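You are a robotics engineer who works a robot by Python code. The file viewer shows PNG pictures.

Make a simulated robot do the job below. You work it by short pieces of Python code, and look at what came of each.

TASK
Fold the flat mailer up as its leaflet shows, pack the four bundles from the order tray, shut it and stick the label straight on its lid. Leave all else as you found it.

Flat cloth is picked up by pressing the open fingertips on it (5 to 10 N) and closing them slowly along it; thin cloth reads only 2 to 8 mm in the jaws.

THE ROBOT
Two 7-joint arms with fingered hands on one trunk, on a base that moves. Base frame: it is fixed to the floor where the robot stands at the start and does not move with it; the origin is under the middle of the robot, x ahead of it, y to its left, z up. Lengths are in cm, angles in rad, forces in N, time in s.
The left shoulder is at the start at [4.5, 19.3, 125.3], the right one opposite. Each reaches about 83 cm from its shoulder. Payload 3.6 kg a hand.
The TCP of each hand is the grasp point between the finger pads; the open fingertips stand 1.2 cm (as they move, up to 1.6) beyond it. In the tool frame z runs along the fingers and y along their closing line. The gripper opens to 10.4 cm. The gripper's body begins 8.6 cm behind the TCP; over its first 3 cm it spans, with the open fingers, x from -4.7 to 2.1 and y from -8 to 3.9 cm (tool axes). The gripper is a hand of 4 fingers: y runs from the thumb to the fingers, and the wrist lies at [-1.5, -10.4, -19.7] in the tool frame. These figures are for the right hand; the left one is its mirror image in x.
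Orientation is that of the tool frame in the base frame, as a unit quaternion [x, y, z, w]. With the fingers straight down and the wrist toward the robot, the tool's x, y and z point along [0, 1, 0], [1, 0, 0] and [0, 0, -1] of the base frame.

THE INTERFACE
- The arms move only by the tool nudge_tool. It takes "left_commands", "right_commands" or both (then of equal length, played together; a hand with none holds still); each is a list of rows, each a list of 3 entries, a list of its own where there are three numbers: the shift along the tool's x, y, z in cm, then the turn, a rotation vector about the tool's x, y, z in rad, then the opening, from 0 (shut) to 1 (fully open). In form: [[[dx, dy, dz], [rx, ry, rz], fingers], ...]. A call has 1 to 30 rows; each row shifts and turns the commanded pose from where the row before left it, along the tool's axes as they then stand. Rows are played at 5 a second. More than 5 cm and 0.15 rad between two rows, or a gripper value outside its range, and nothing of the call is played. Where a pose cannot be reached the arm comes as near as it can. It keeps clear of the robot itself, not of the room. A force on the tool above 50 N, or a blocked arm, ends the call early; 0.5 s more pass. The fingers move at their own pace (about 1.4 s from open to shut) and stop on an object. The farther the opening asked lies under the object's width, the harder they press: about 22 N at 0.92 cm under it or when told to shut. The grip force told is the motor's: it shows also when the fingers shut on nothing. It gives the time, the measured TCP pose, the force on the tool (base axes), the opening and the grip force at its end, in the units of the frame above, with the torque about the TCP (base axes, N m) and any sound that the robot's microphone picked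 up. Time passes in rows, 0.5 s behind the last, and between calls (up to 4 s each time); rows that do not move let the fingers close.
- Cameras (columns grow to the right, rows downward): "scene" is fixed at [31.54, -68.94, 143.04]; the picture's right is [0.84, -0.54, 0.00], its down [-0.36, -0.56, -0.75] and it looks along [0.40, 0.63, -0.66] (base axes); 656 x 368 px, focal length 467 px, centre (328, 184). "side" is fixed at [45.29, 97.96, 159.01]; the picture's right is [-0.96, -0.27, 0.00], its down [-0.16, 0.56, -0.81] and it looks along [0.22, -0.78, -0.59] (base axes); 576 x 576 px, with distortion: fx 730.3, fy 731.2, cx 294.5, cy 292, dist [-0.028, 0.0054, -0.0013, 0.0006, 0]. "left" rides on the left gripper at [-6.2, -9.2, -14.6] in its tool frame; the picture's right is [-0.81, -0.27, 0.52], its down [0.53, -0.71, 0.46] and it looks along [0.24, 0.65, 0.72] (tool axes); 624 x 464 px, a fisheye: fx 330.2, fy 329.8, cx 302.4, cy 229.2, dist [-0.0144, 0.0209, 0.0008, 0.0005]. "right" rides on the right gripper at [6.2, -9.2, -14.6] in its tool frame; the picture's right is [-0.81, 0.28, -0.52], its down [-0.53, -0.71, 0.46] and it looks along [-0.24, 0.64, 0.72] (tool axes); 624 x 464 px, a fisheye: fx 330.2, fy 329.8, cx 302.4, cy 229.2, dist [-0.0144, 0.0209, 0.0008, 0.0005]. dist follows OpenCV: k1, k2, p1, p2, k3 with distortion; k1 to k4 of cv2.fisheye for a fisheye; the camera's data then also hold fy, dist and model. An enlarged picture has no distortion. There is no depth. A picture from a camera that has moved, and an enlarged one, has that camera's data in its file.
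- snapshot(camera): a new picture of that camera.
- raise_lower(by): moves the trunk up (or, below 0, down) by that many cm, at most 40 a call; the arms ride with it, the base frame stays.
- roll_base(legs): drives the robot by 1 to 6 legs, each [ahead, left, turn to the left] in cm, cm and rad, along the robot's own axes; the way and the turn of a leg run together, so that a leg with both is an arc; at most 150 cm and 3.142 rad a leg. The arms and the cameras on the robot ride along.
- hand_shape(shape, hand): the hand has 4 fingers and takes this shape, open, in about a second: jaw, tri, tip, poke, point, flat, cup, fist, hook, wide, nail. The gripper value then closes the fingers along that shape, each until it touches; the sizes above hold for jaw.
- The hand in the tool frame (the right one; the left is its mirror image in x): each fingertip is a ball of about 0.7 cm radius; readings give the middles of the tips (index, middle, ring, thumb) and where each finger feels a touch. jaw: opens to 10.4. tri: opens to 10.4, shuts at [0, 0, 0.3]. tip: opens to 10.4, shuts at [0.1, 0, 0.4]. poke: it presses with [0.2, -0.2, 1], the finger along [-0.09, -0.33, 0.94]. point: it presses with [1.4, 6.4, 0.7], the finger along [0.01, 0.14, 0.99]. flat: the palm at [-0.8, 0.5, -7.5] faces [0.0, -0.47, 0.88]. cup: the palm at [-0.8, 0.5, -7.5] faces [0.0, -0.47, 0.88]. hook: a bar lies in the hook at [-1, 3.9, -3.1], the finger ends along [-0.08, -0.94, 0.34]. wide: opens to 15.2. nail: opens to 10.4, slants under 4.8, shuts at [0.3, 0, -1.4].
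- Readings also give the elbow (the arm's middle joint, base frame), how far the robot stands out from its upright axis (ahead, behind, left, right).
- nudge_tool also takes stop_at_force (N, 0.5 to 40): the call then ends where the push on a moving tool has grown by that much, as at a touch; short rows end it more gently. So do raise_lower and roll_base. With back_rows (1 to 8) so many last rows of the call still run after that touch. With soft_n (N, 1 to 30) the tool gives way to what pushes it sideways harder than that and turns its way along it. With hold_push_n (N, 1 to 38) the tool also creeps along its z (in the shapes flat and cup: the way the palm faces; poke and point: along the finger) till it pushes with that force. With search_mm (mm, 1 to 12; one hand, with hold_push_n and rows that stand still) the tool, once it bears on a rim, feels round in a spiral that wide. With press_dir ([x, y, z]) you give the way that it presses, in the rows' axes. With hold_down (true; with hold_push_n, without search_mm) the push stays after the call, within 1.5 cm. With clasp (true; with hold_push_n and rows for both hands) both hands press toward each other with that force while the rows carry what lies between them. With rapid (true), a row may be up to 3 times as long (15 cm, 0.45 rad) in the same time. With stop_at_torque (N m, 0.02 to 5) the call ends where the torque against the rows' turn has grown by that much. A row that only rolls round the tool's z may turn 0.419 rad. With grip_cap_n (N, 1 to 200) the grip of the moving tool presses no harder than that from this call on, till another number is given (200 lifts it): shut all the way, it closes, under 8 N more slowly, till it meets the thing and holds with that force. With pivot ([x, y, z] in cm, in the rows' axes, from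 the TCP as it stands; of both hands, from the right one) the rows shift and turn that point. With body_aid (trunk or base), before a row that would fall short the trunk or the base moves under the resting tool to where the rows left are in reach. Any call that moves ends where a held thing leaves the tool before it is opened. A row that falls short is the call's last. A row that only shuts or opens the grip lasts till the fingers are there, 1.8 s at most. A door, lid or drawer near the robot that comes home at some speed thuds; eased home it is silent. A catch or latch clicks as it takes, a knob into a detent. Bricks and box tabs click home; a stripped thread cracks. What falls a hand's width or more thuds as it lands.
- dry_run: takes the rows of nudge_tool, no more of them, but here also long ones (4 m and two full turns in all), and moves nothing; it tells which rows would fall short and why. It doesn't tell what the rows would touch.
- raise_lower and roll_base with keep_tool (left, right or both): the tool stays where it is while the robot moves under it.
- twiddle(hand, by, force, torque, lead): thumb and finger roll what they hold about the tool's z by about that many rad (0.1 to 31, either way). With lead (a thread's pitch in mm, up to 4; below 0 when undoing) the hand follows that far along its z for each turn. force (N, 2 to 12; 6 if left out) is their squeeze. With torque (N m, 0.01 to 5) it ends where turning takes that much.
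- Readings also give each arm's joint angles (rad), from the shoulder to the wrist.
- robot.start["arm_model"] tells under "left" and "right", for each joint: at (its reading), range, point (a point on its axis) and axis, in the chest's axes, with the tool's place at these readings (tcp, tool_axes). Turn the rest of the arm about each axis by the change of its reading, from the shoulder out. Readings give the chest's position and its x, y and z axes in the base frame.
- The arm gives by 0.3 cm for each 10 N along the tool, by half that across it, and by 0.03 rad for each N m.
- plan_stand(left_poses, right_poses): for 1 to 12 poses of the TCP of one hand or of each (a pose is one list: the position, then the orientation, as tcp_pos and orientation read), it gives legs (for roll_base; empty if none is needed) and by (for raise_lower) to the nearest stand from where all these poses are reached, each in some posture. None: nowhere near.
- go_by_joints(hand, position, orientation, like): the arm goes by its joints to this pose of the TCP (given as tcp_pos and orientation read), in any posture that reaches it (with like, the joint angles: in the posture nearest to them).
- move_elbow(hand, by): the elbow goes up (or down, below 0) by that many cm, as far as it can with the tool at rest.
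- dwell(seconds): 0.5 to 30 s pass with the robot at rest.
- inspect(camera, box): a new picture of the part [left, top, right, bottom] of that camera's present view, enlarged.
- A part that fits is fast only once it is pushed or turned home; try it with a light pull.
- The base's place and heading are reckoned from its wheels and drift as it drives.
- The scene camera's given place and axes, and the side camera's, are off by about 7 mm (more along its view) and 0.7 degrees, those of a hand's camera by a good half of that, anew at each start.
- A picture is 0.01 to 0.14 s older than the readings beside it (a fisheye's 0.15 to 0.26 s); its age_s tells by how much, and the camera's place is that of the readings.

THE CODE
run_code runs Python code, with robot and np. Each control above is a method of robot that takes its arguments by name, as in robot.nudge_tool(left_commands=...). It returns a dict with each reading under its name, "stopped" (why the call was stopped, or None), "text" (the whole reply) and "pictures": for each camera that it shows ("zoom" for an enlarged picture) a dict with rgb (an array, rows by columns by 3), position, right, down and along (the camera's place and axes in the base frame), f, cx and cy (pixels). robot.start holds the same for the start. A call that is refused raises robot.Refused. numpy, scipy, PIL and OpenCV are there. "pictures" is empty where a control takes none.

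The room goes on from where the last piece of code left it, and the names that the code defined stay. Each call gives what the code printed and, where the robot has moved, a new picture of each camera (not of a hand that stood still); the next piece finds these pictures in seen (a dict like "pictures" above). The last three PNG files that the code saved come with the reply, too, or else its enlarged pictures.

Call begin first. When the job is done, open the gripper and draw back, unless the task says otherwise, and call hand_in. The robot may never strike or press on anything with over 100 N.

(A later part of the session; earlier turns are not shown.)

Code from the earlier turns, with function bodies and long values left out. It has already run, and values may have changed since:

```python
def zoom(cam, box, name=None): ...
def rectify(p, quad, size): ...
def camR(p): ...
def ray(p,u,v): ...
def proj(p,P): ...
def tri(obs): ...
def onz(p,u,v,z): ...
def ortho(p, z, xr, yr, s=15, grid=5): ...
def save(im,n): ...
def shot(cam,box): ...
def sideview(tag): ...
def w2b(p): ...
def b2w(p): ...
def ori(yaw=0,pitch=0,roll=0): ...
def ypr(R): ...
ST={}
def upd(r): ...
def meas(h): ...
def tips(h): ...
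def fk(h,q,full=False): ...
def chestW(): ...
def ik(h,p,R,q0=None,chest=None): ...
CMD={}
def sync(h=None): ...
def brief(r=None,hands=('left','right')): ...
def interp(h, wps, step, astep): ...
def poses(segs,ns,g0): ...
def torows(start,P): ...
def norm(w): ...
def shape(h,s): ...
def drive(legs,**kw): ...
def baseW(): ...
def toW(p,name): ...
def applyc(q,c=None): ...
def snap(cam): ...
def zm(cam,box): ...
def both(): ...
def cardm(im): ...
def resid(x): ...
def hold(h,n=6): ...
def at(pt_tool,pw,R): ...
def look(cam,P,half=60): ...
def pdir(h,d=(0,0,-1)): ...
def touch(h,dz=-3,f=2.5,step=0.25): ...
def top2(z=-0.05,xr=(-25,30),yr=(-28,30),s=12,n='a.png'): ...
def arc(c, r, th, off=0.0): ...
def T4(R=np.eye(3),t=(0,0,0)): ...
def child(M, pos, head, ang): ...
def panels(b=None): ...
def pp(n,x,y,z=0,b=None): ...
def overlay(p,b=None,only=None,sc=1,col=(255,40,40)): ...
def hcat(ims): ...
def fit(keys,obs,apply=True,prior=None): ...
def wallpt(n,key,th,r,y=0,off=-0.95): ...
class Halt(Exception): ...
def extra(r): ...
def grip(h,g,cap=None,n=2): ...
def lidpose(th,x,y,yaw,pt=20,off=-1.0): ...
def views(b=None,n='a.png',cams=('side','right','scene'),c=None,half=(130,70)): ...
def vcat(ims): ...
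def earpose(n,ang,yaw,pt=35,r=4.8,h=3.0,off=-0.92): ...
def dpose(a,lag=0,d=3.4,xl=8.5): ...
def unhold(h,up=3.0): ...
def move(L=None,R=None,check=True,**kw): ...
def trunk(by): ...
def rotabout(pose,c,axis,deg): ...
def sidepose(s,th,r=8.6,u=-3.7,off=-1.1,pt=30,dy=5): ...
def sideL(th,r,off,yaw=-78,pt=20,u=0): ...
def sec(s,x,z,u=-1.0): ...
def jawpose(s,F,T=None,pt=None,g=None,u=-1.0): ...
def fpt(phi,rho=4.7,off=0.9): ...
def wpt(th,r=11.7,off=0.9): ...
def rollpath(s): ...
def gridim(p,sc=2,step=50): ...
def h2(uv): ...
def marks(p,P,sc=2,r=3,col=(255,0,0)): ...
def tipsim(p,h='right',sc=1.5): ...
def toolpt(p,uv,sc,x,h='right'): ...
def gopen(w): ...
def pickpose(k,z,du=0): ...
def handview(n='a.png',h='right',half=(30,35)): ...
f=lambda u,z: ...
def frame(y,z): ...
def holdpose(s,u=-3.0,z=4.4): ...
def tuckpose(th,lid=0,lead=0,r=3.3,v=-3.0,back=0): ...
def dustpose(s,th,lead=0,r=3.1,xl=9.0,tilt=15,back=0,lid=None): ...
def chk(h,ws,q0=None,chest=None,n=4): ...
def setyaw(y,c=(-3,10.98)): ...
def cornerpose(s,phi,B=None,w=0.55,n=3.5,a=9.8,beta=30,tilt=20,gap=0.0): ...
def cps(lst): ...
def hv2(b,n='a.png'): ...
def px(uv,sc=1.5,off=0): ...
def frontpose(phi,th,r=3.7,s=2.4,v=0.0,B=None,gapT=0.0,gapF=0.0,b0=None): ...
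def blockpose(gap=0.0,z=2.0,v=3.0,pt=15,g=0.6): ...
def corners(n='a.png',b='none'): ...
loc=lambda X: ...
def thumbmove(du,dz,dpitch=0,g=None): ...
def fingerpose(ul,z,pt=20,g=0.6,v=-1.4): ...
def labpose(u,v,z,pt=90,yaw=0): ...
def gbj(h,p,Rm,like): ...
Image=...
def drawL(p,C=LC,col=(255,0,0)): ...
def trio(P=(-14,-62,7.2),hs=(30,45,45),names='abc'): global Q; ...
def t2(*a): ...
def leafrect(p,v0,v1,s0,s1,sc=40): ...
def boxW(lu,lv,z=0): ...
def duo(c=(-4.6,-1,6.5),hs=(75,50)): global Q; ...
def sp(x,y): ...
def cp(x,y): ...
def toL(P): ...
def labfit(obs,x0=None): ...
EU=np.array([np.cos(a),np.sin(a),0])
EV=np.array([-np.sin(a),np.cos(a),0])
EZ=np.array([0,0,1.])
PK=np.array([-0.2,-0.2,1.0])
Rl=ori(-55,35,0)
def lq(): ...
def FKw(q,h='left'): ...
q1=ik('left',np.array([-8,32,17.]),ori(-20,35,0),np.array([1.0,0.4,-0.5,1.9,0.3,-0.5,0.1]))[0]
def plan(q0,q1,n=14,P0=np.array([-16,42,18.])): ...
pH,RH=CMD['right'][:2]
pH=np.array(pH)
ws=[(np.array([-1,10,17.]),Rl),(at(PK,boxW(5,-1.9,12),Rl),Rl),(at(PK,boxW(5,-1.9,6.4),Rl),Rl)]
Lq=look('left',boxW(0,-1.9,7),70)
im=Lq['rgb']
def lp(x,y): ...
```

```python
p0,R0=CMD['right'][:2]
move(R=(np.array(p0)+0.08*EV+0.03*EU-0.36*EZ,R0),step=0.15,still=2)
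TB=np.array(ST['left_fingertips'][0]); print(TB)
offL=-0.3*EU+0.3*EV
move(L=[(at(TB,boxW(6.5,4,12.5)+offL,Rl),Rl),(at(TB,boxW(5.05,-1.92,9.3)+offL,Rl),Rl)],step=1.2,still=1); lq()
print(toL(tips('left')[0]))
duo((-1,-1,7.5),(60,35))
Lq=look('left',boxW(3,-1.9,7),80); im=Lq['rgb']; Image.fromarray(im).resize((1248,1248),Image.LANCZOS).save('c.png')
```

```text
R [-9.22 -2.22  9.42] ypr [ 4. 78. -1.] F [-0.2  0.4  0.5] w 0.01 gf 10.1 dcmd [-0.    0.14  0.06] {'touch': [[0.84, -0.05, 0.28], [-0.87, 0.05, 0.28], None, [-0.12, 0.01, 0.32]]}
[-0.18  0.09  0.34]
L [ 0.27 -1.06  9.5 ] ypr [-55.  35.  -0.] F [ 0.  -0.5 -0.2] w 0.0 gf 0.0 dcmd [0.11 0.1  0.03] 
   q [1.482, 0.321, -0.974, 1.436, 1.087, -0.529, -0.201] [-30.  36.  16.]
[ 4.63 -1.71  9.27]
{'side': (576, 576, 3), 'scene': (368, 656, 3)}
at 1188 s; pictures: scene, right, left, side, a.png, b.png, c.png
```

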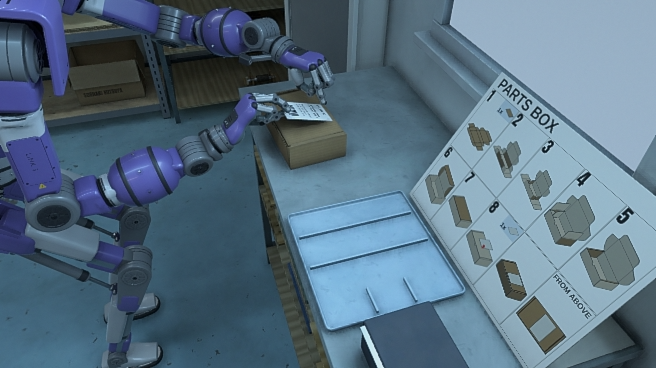

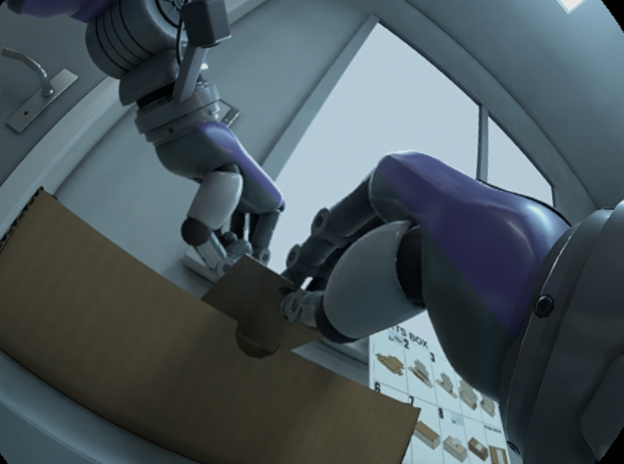

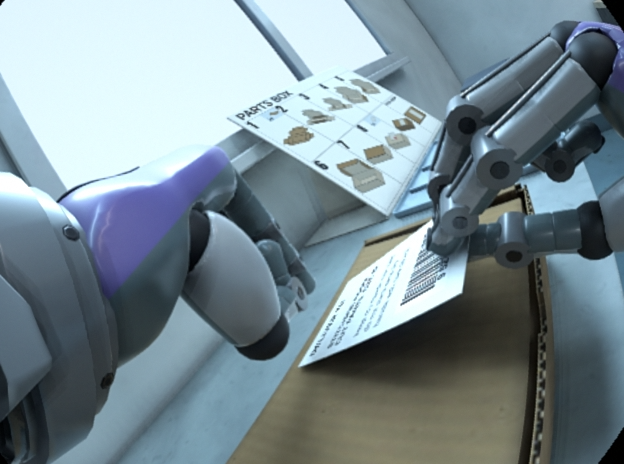

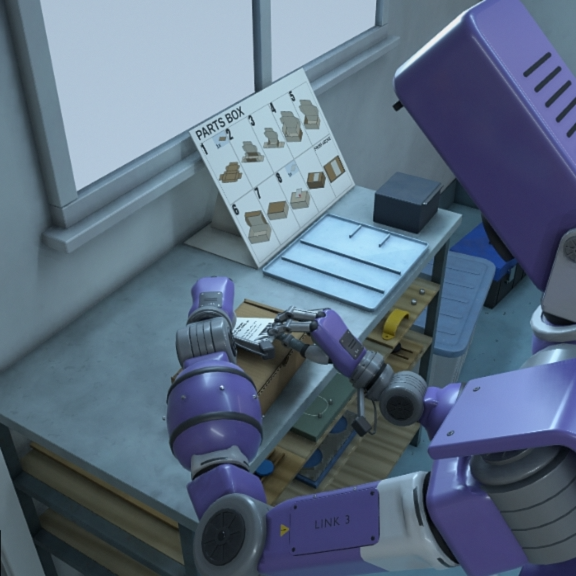

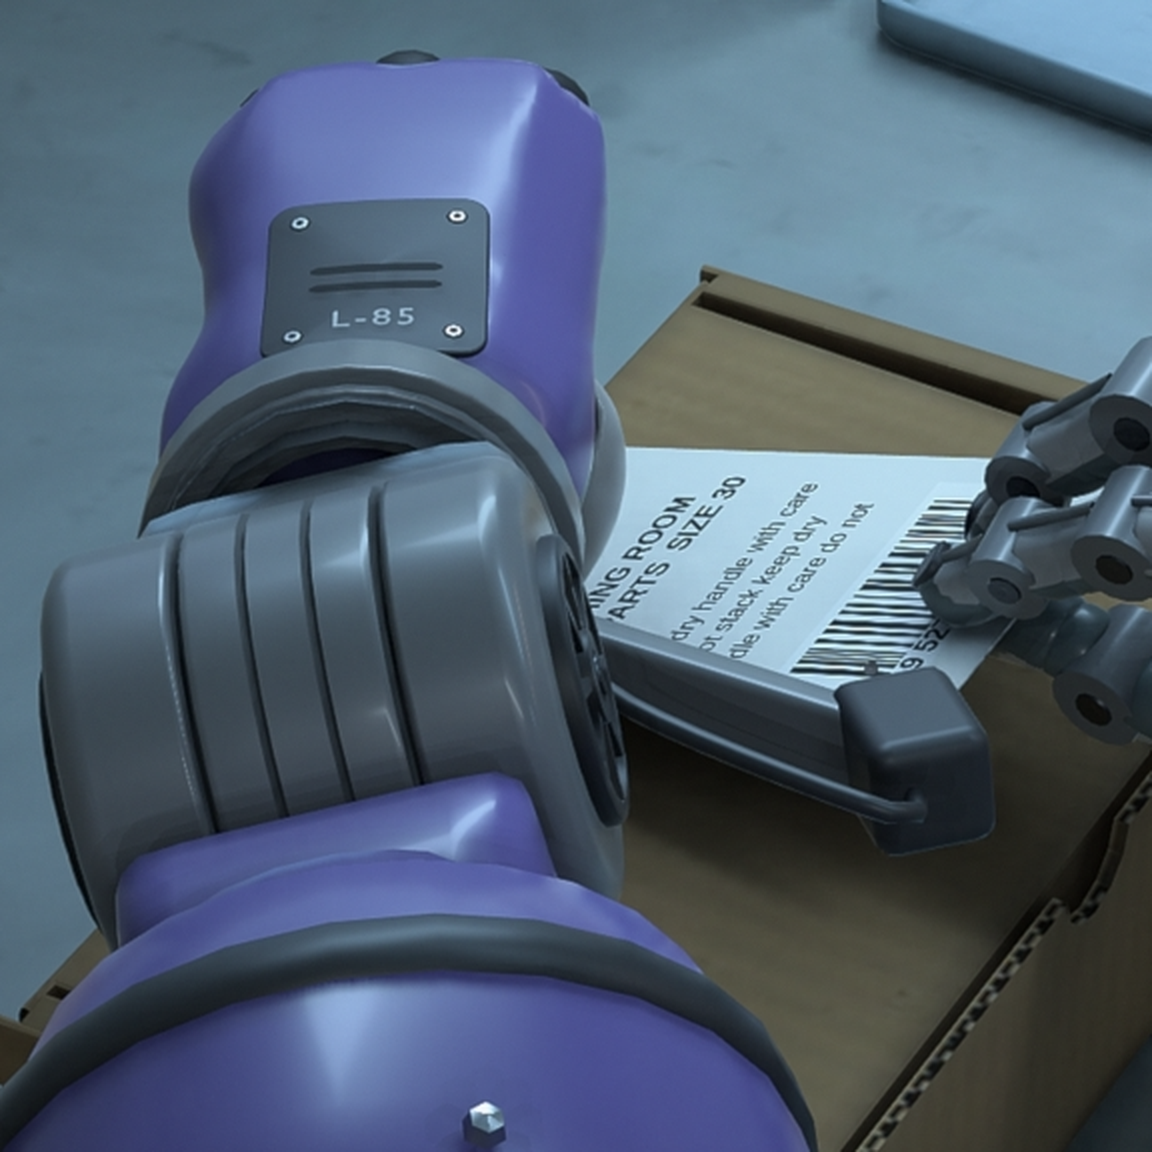

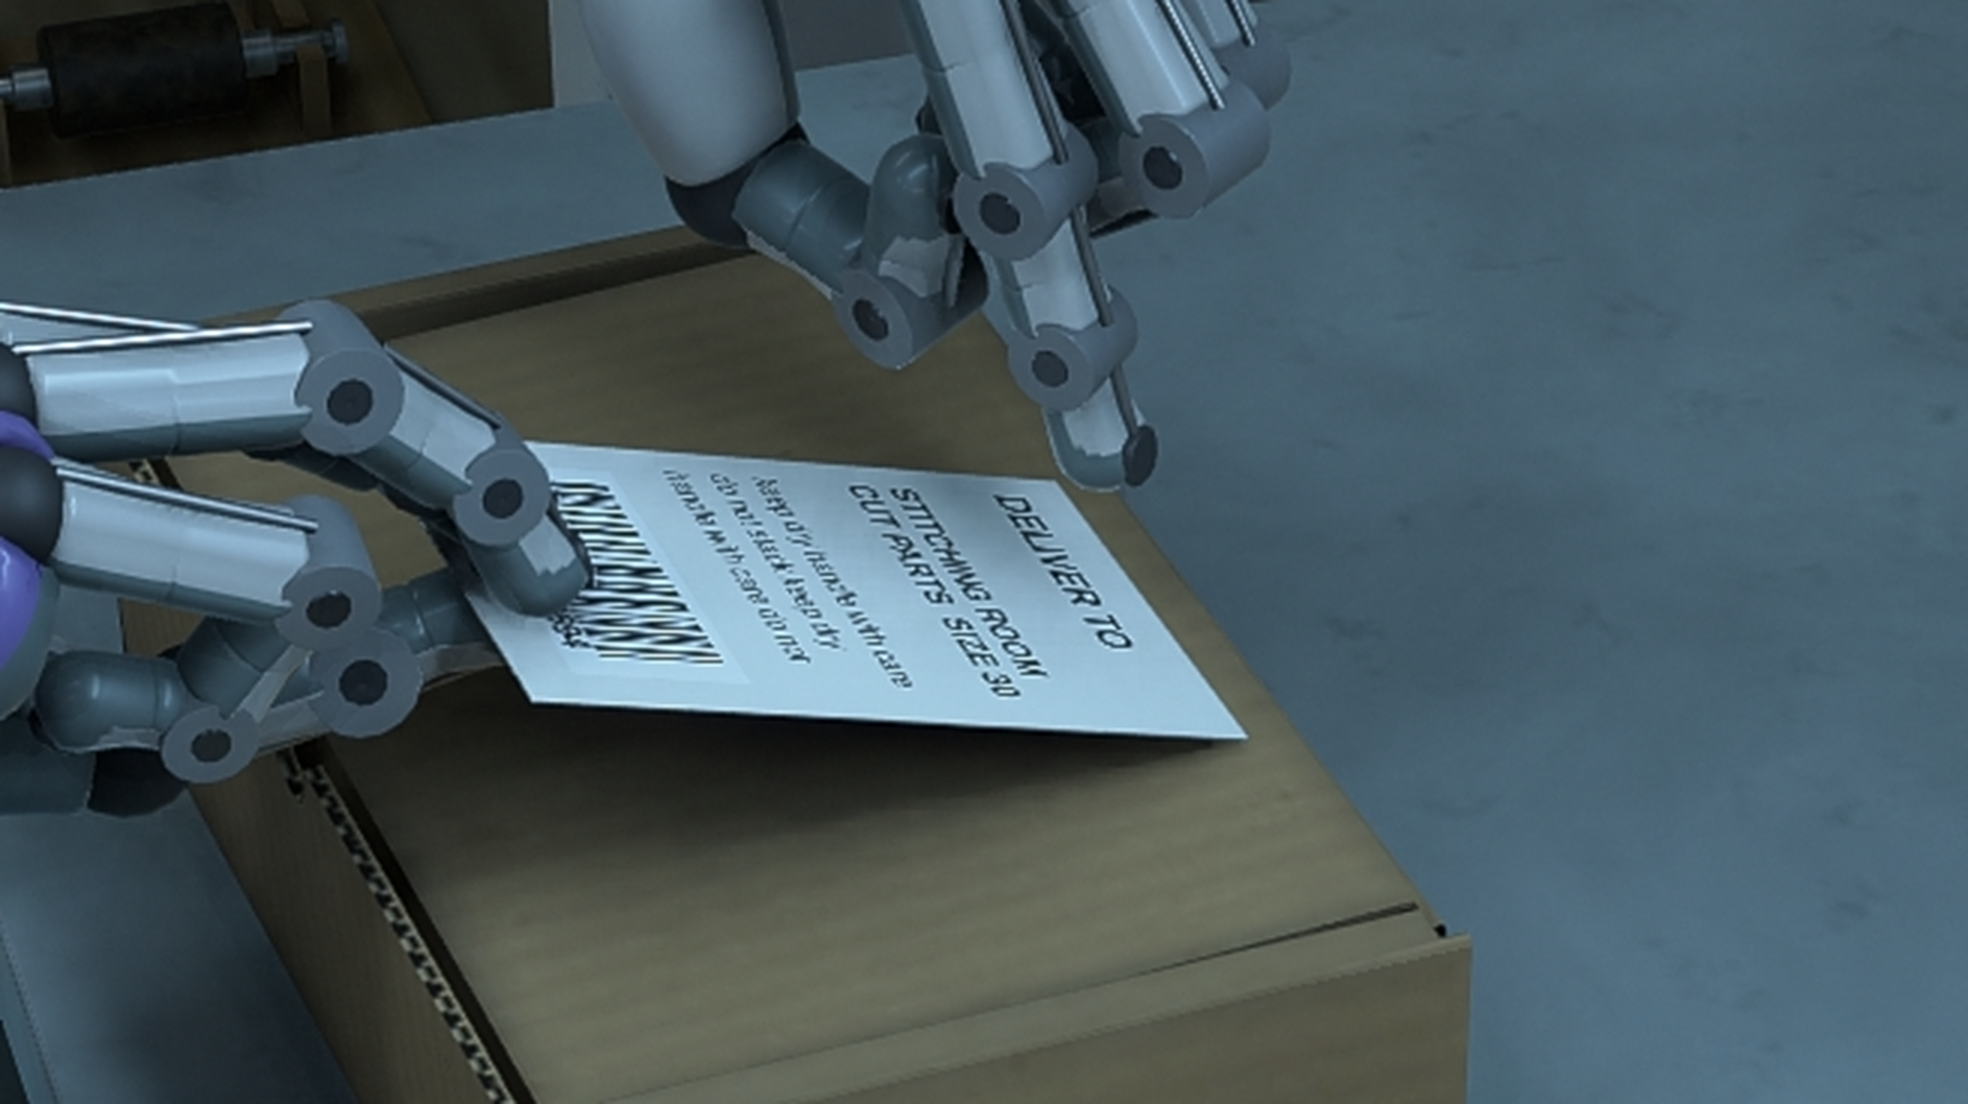

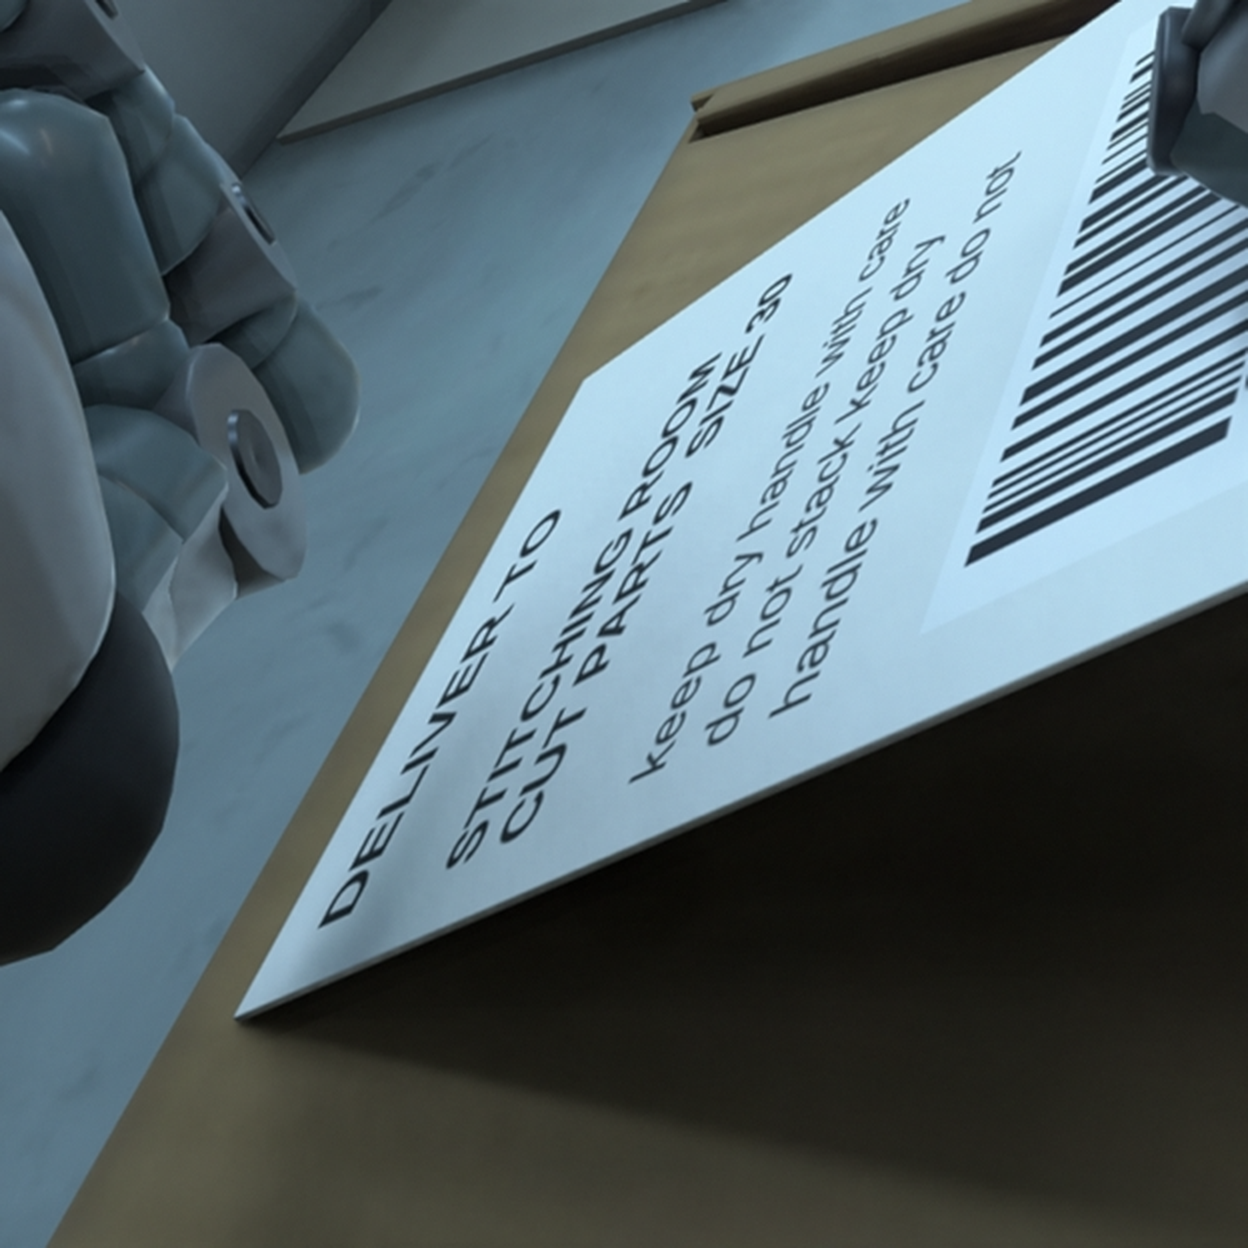

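```python
S,C=Q['side'],Q['scene']
print('tip',toL(onz(*cp(1098,448),9.27)),'thumb DIP',[toL(onz(*cp(895,305),z)) for z in (10.3,10.8)])
print('label far',toL(onz(*cp(1056,480),6.33)),toL(onz(*cp(1247,738),6.33)))
print('left cam label far',toL(onz(*lp(235,1018),6.33)),toL(onz(*lp(583,380),6.33)))
print(ST['left_fingertips'])
Rl2=ori(-60,24,0)
tipnow=np.array(tips('left')[0])
move(L=[(at(TB,tipnow,Rl2),Rl2),(at(TB,tipnow-2.2*EZ,Rl2),Rl2)],dry=True)
```

```text
tip [ 4.97 -1.79  9.27] thumb DIP [array([ 3.04,  1.47, 10.3 ]), array([ 2.75,  0.67, 10.8 ])]
label far [5.82 2.01 6.33] [ 5.8  -5.57  6.33]
left cam label far [5.13 2.   6.33] [ 5.16 -5.49  6.33]
[[-0.18, 0.09, 0.34], [0.92, -0.36, -4.73], [2.52, -0.76, -5.55], [-0.57, -0.26, -4.08]]
every row is in reach
left fingertips at the last pose, as now bent (base frame): [[81.2, 10.5, 83.3], [81.6, 13.2, 87.7], [83.0, 14.1, 88.3], [80.2, 12.4, 87.2]]
at 1188 s; pictures: scene, side
```

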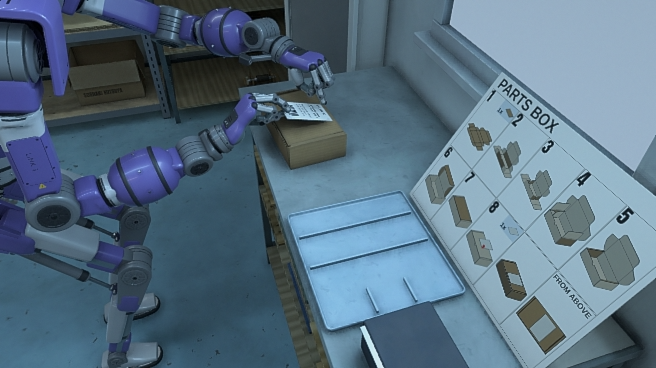

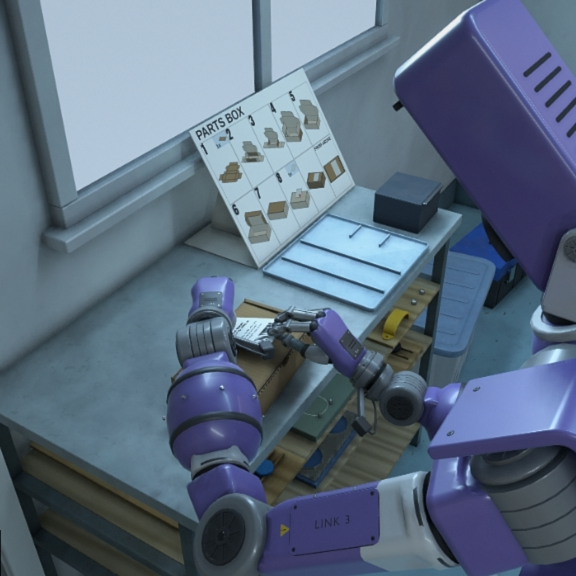

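```python
tp=tipnow-0.1*EU
move(L=(at(TB,tp,Rl2),Rl2),step=1.0,still=1); lq()
move(L=(at(TB,tp-1.3*EZ,Rl2),Rl2),step=0.4,still=1)
touch('left',dz=-1.3,f=2.0,step=0.12)
print(toL(tips('left')[0]),ST.get('left_touch'))
duo((-1,-1,7.5),(60,35))
Lq=look('left',boxW(3,-1.9,7),80); im=Lq['rgb']; Image.fromarray(im).resize((1248,1248),Image.LANCZOS).save('a.png')
```

```text
L [ 0.19 -1.18  9.5 ] ypr [-60.  24.   1.] F [ 0.8  0.9 -0.1] w 0.0 gf 0.0 dcmd [0.03 0.08 0.05] 
   q [1.618, 0.276, -1.028, 1.332, 1.211, -0.735, -0.274] [-28.  35.  19.]
L [ 0.19 -1.2   8.08] ypr [-60.  24.   1.] F [-0.3  0.1 -0.7] w 0.0 gf 0.1 dcmd [0.03 0.1  0.17] 
  >> stopped in row 9 (left hand): the force on the tool changed by as much as was asked; the commanded pose now lies on the row's line, as far along as the tool got
STOPPED: stopped in row 9 (left hand): the force on the tool changed by as much as was asked; the commanded pose now lies on the row's line, as far along as the tool got
L [ 0.17 -1.3   7.48] ypr [-60.  24.   0.] F [ 0.4 -0.2  1.4] w 0.0 gf 0.0 dcmd [0. 0. 0.] {'touch': [[-0.35, -0.24, 0.74], None, None, None]}
[ 4.44 -1.8   7.28] [[-0.35, -0.24, 0.74], None, None, None]
{'side': (576, 576, 3), 'scene': (368, 656, 3)}
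at 1192 s; pictures: scene, left, side, b.png, a.png
```

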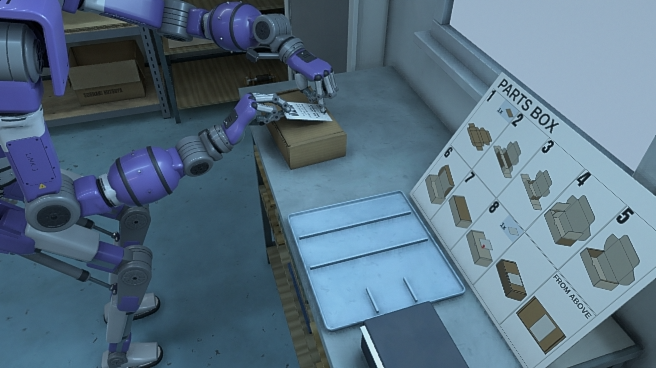

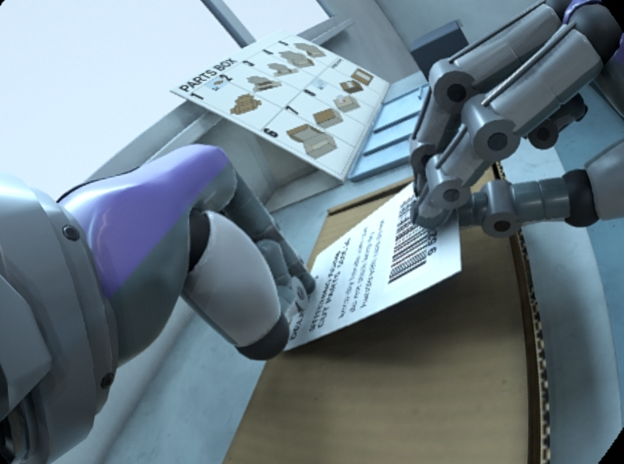

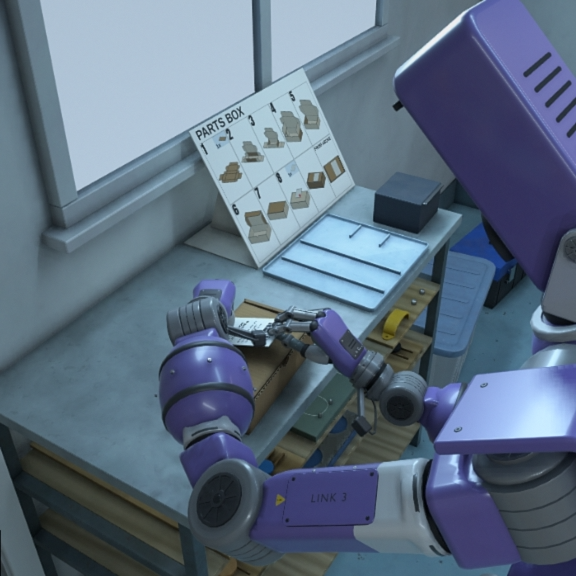

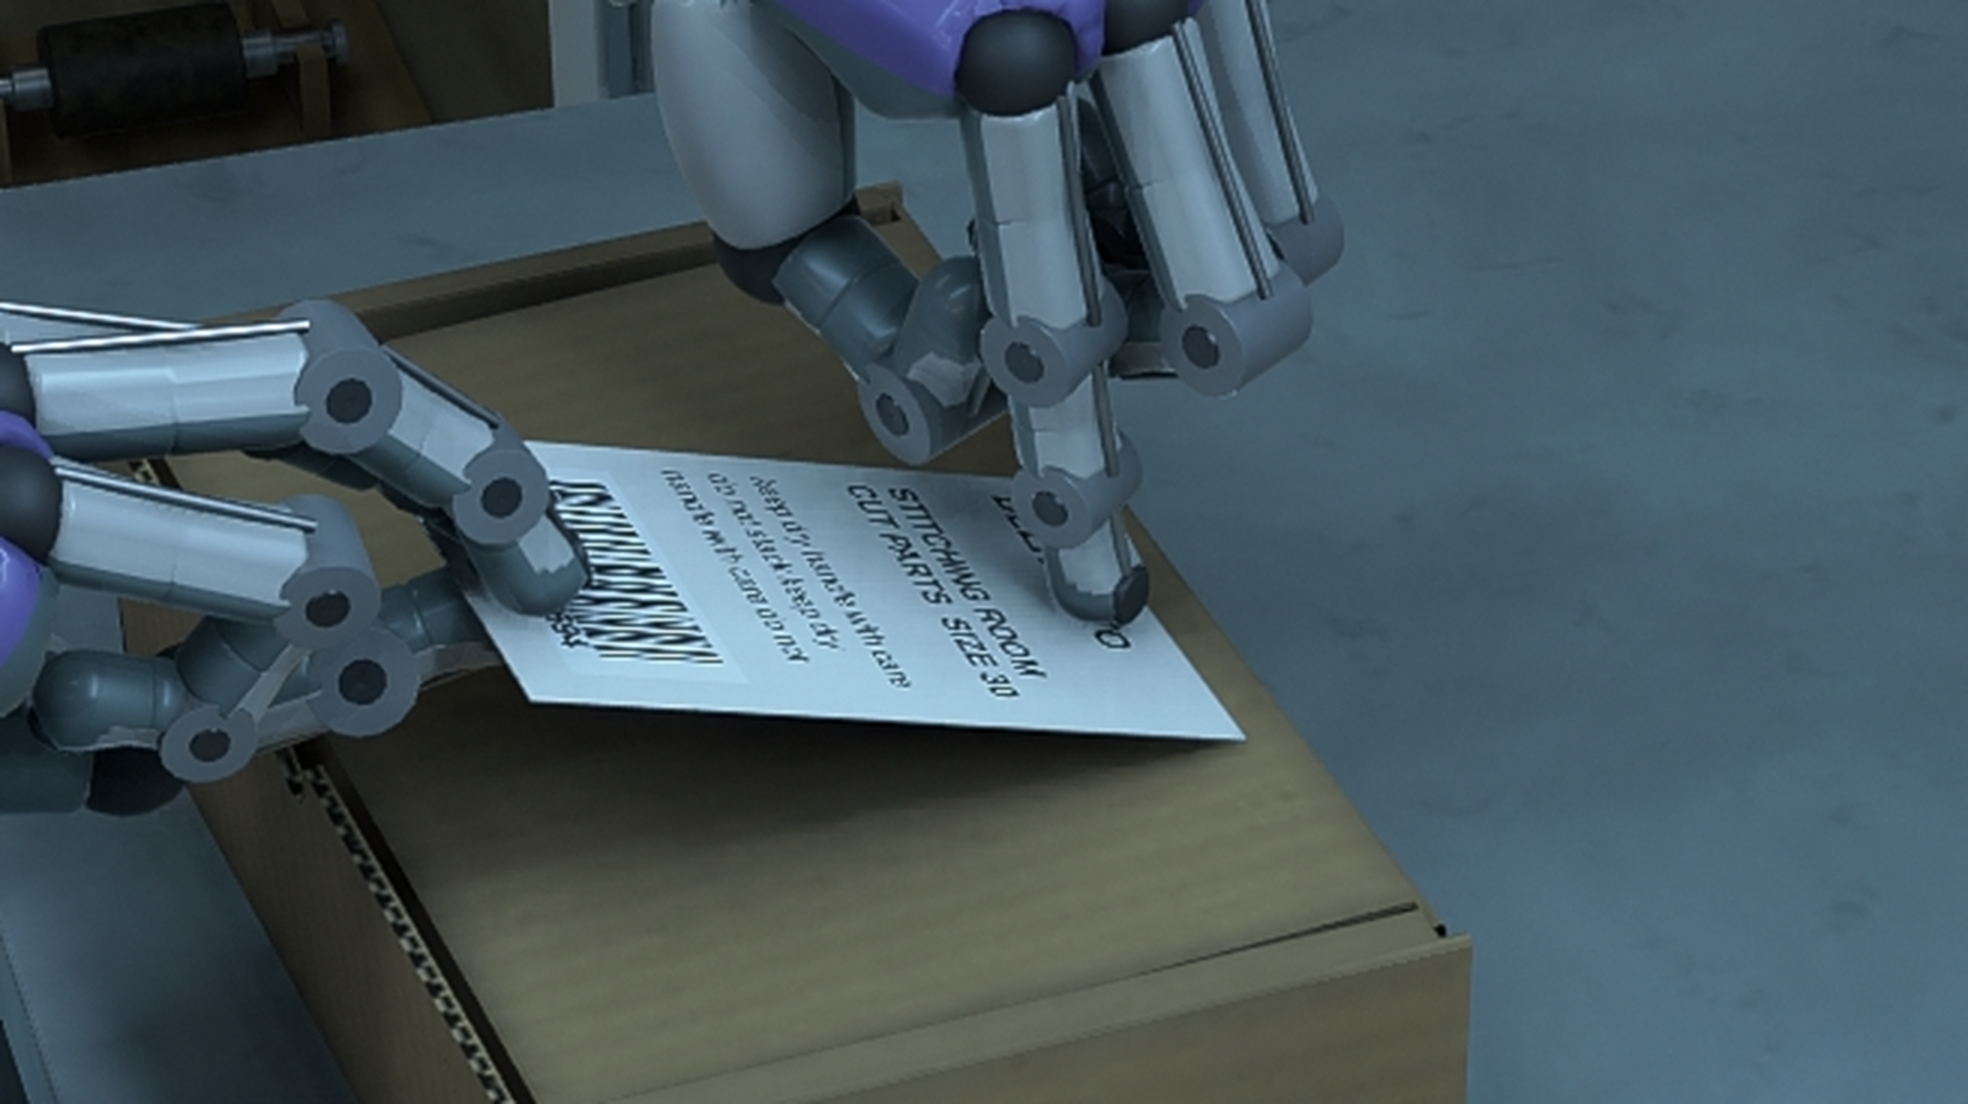

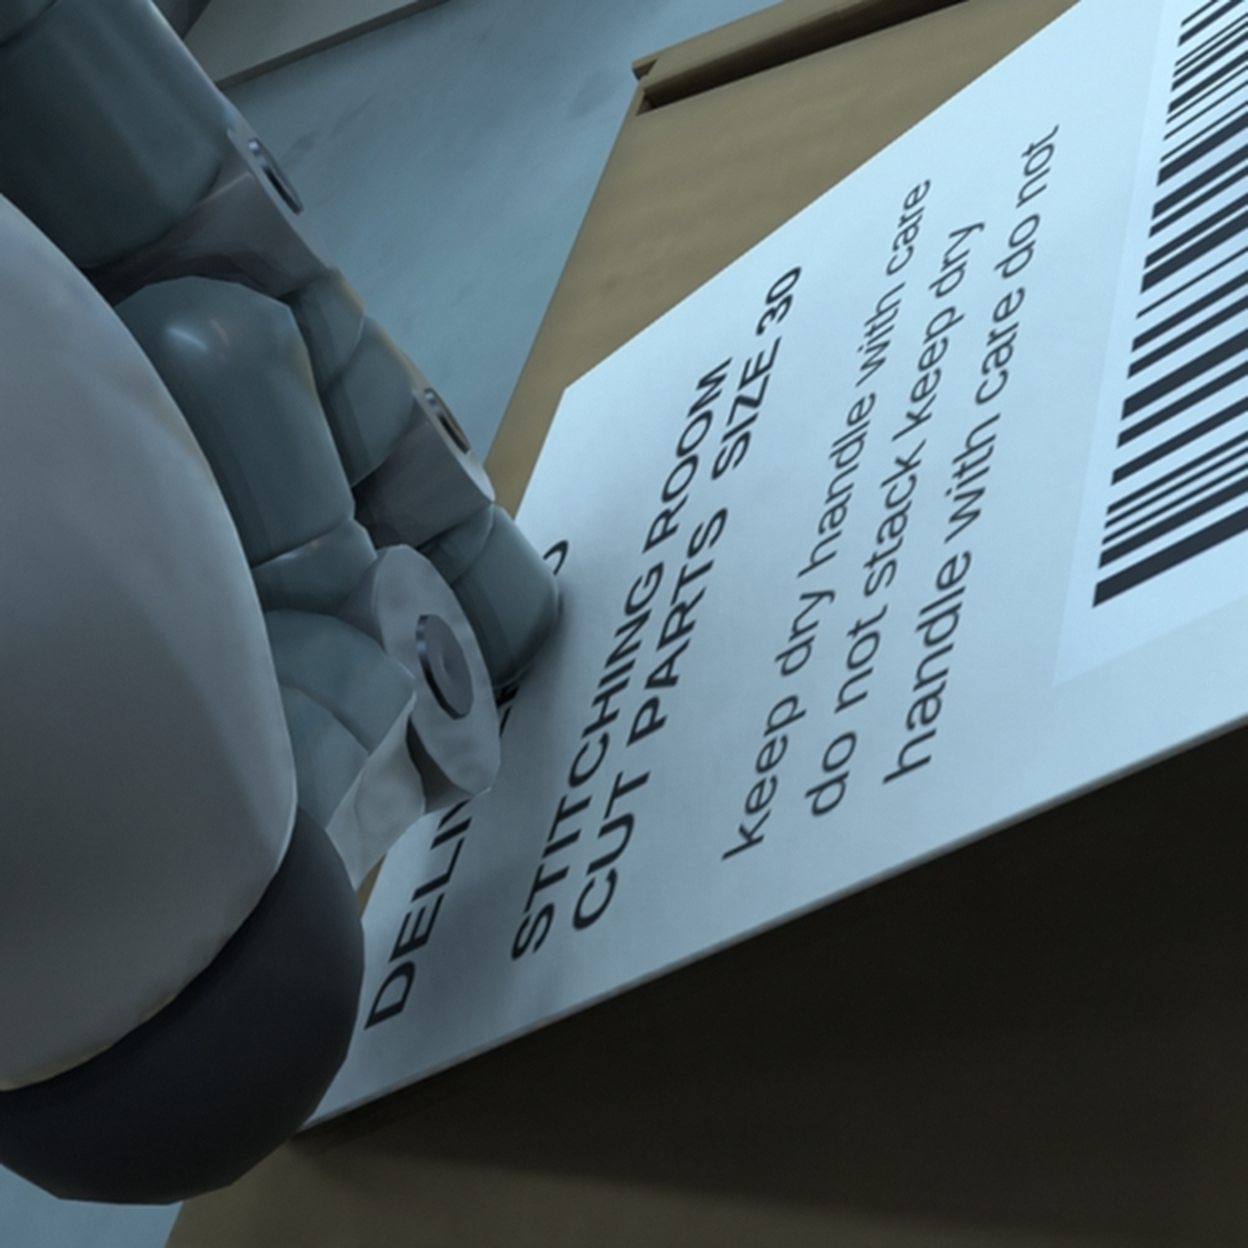

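```python
hold('left',4)
grip('right',0.06,n=4)
brief(); print(np.round([toL(t) for t in tips('right')],2))
duo((-3,-1,7.5),(60,40))
Lq=look('left',boxW(-3,-1.9,8),110); im=Lq['rgb']; Image.fromarray(im).resize((1248,1248),Image.LANCZOS).save('a.png')
```

```text
L [ 0.19 -1.31  7.43] ypr [-60.  24.   1.] F [ 0.7 -0.6  2.7] w 0.0 gf 0.1 dcmd [0. 0. 0.] {'touch': [[-0.41, -0.17, 0.82], None, None, None]}
R [-9.23 -2.23  9.45] ypr [ 4. 78. -1.] F [-0.3 -0.  -0.4] w 0.62 gf 0.0 dcmd [0.   0.15 0.03] {'touch': [None, None, None, [-0.04, -0.29, 0.38]]}
L [ 0.24 -1.33  7.39] ypr [-60.  24.   1.] F [ 0.6 -0.1  3.7] w 0.0 gf 0.1 dcmd [-0.05  0.03  0.04] {'touch': [[-0.36, -0.13, 0.75], None, None, None]}
R [-9.23 -2.23  9.45] ypr [ 4. 78. -1.] F [-0.3 -0.  -0.4] w 0.62 gf 0.0 dcmd [0.   0.15 0.03] {'touch': [None, None, None, [-0.04, -0.29, 0.38]]}
[[ -4.35  -0.9   10.19]
 [ -4.44  -2.65  10.3 ]
 [-11.4   -4.15  10.33]
 [ -4.97  -1.76   8.48]]
{'side': (576, 576, 3), 'scene': (368, 656, 3)}
at 1195 s; pictures: scene, right, side, b.png, a.png
```

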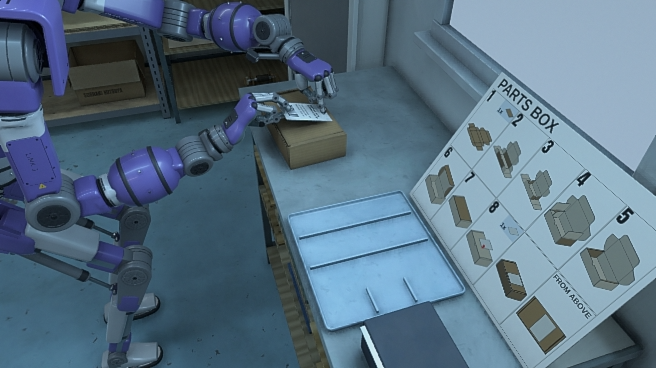

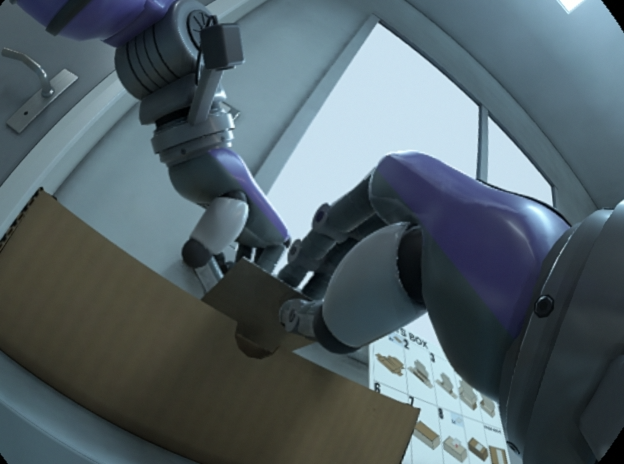

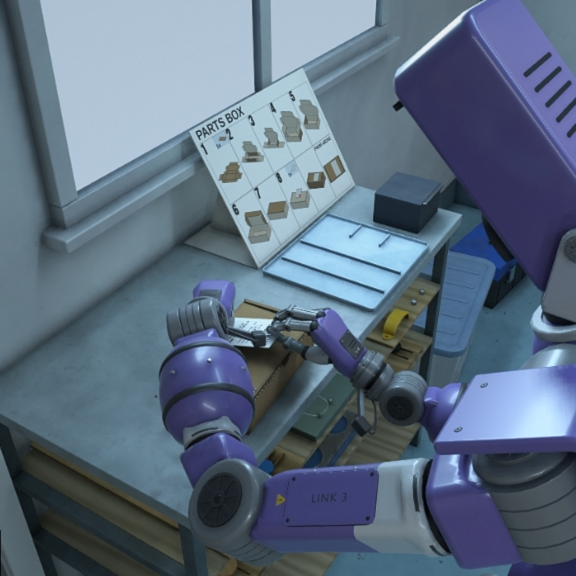

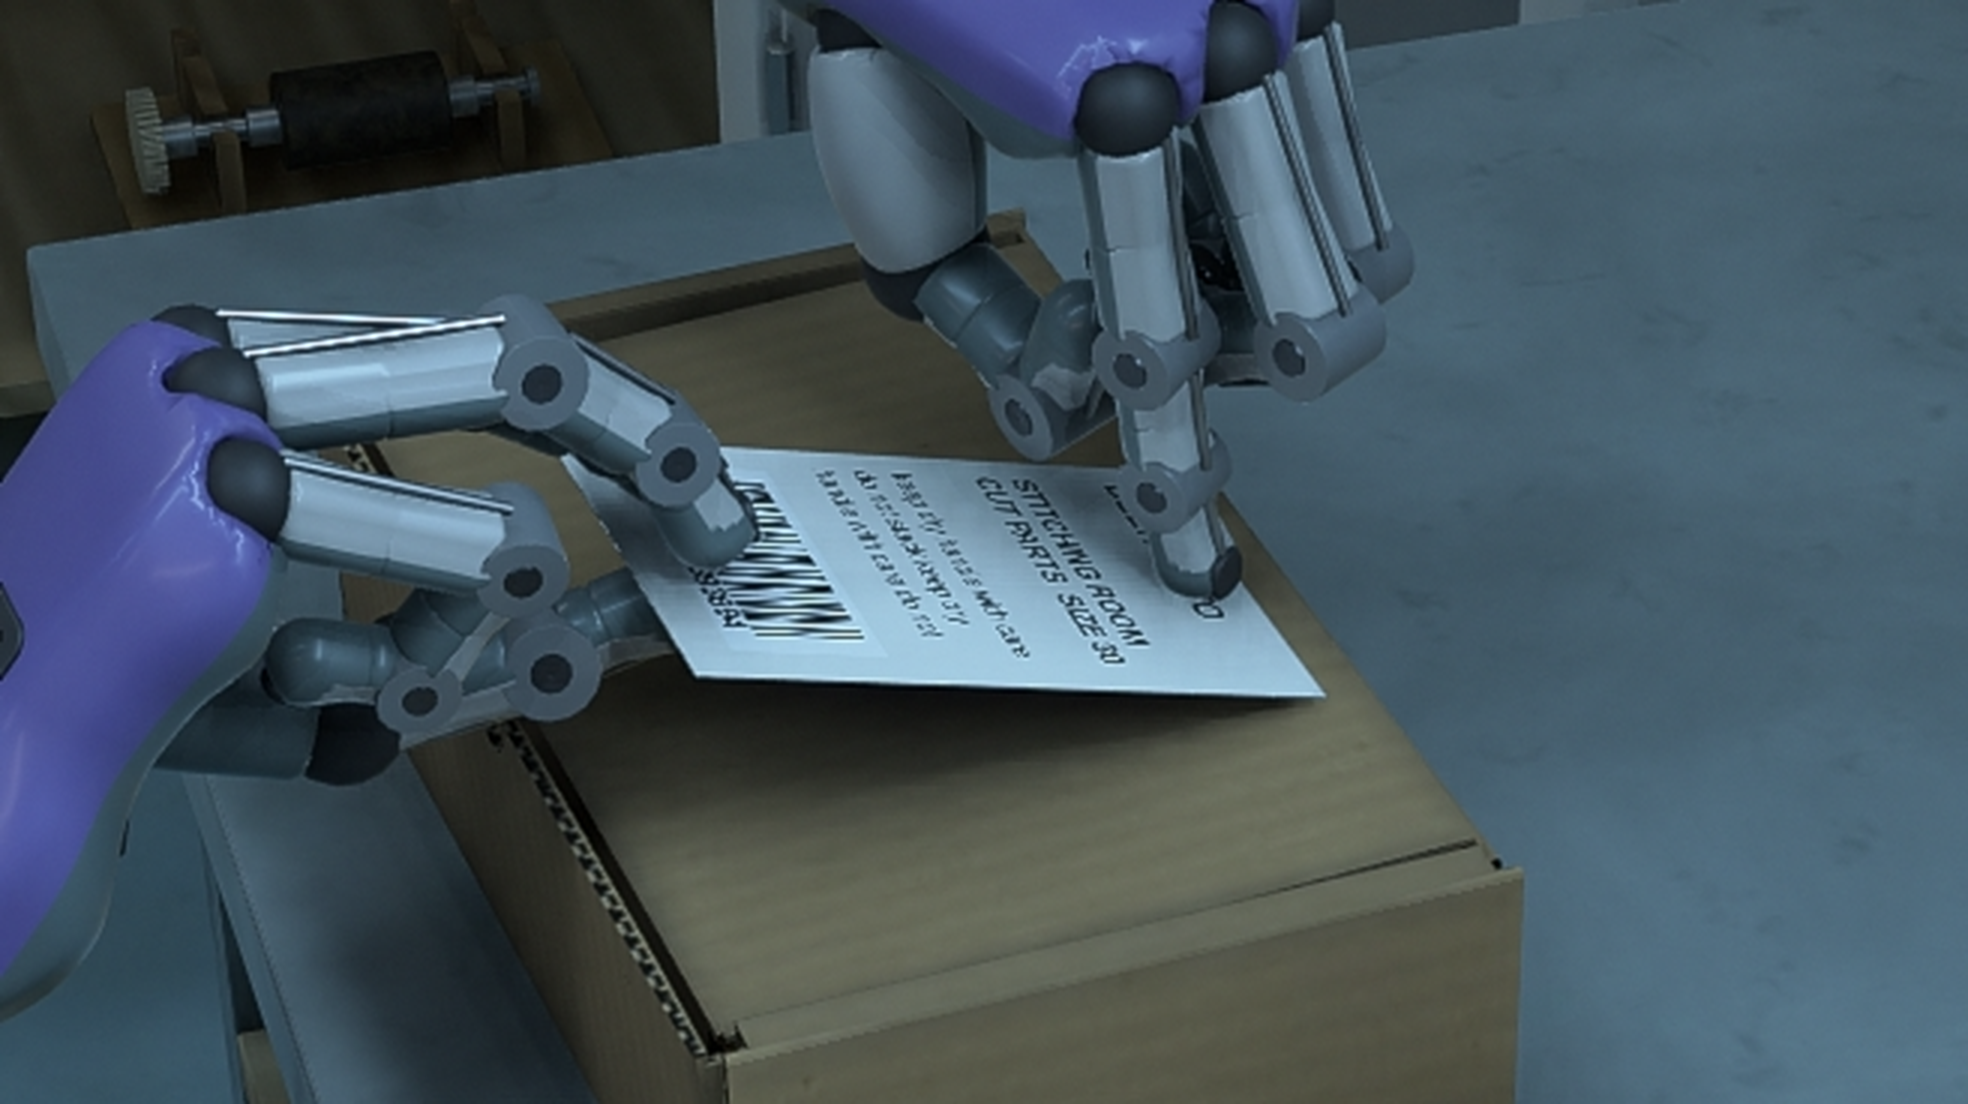

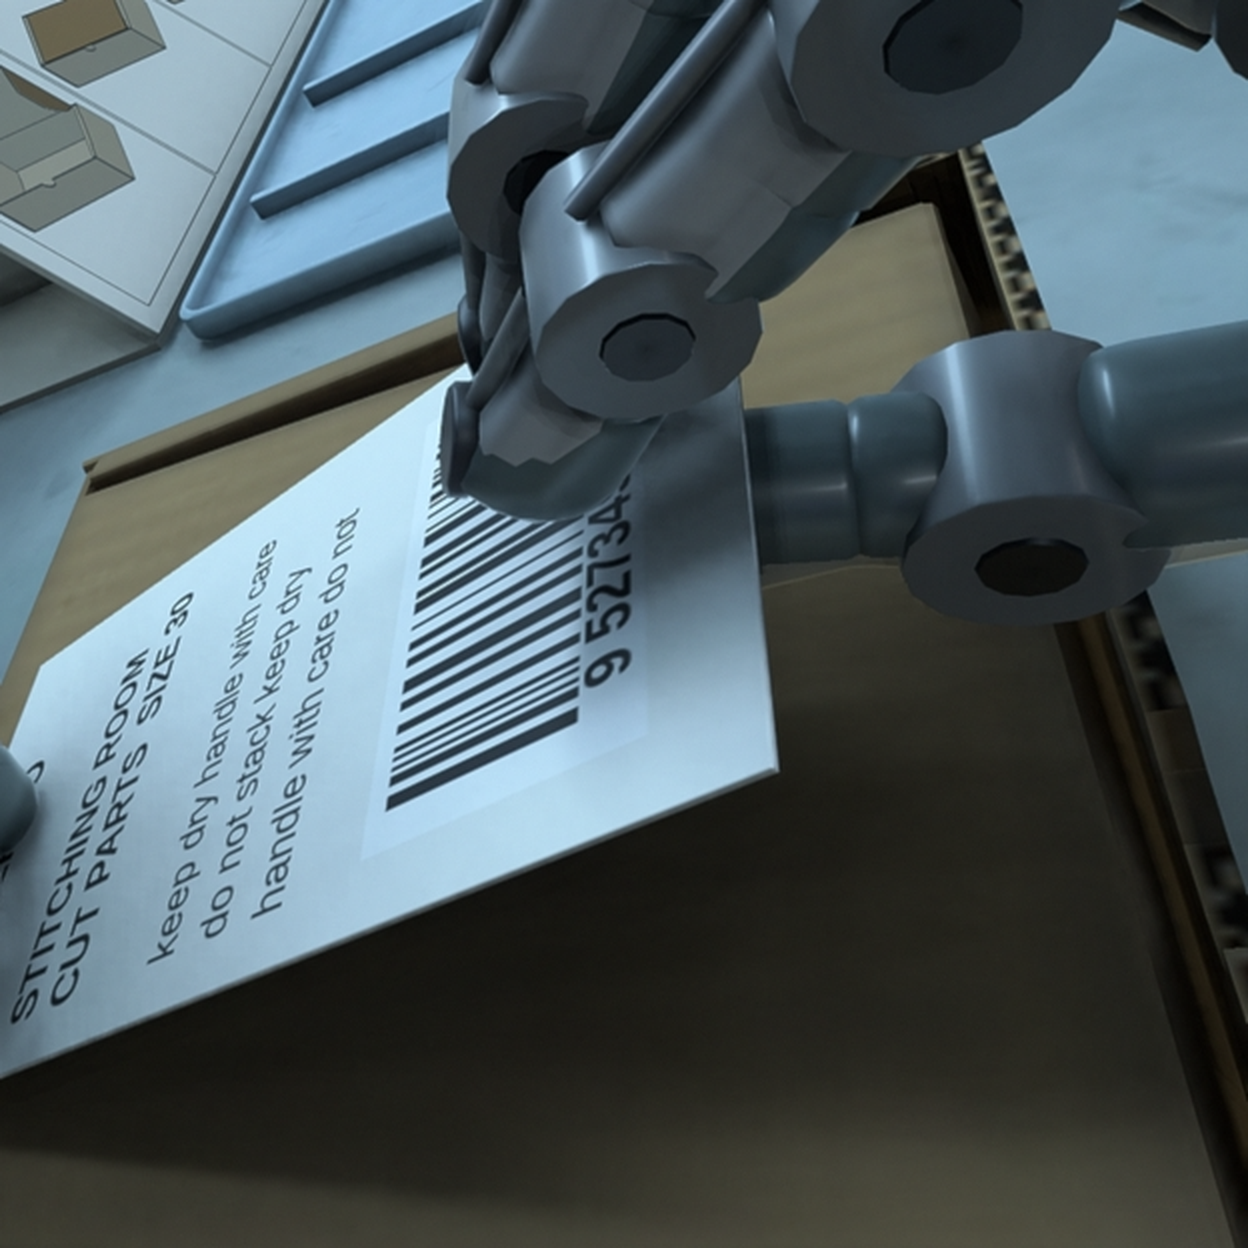

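```python
p0,R0=CMD['right'][:2]; p0=np.array(p0)
try:
    move(R=[(p0-1.0*EU-0.3*EZ,R0),(p0-2.4*EU-0.45*EZ,R0)],step=0.13,still=3,stop_at_force=3)
except Halt as e:
    print('halt',e)
brief(); print(np.round([toL(t) for t in tips('right')],2), toL(tips('left')[0]))
duo((-3,-1,7.5),(60,40))
Lq=look('left',boxW(-1,-1.9,6.5),130); im=Lq['rgb']; Image.fromarray(im).resize((1248,1248),Image.LANCZOS).save('a.png')
```

```text
R [-11.64  -2.28   9.04] ypr [ 4. 78. -1.] F [ 0.1  0.  -0.2] w 0.47 gf 0.1 dcmd [ 0.02  0.01 -0.01] 
L [ 0.09 -1.23  7.14] ypr [-60.  24.   0.] F [-0.3  0.9  3.3] w 0.0 gf 0.1 dcmd [ 0.1  -0.08  0.29] {'touch': [[-0.47, 0.16, 1.0], None, None, None]}
R [-11.64  -2.28   9.04] ypr [ 4. 78. -1.] F [ 0.1  0.  -0.2] w 0.47 gf 0.1 dcmd [ 0.02  0.01 -0.01] 
[[ -6.76  -0.76   9.78]
 [ -6.85  -2.51   9.89]
 [-13.81  -4.     9.92]
 [ -7.27  -1.7    7.98]] [ 4.45 -1.9   6.89]
{'side': (576, 576, 3), 'scene': (368, 656, 3)}
at 1200 s; pictures: scene, right, side, b.png, a.png
```

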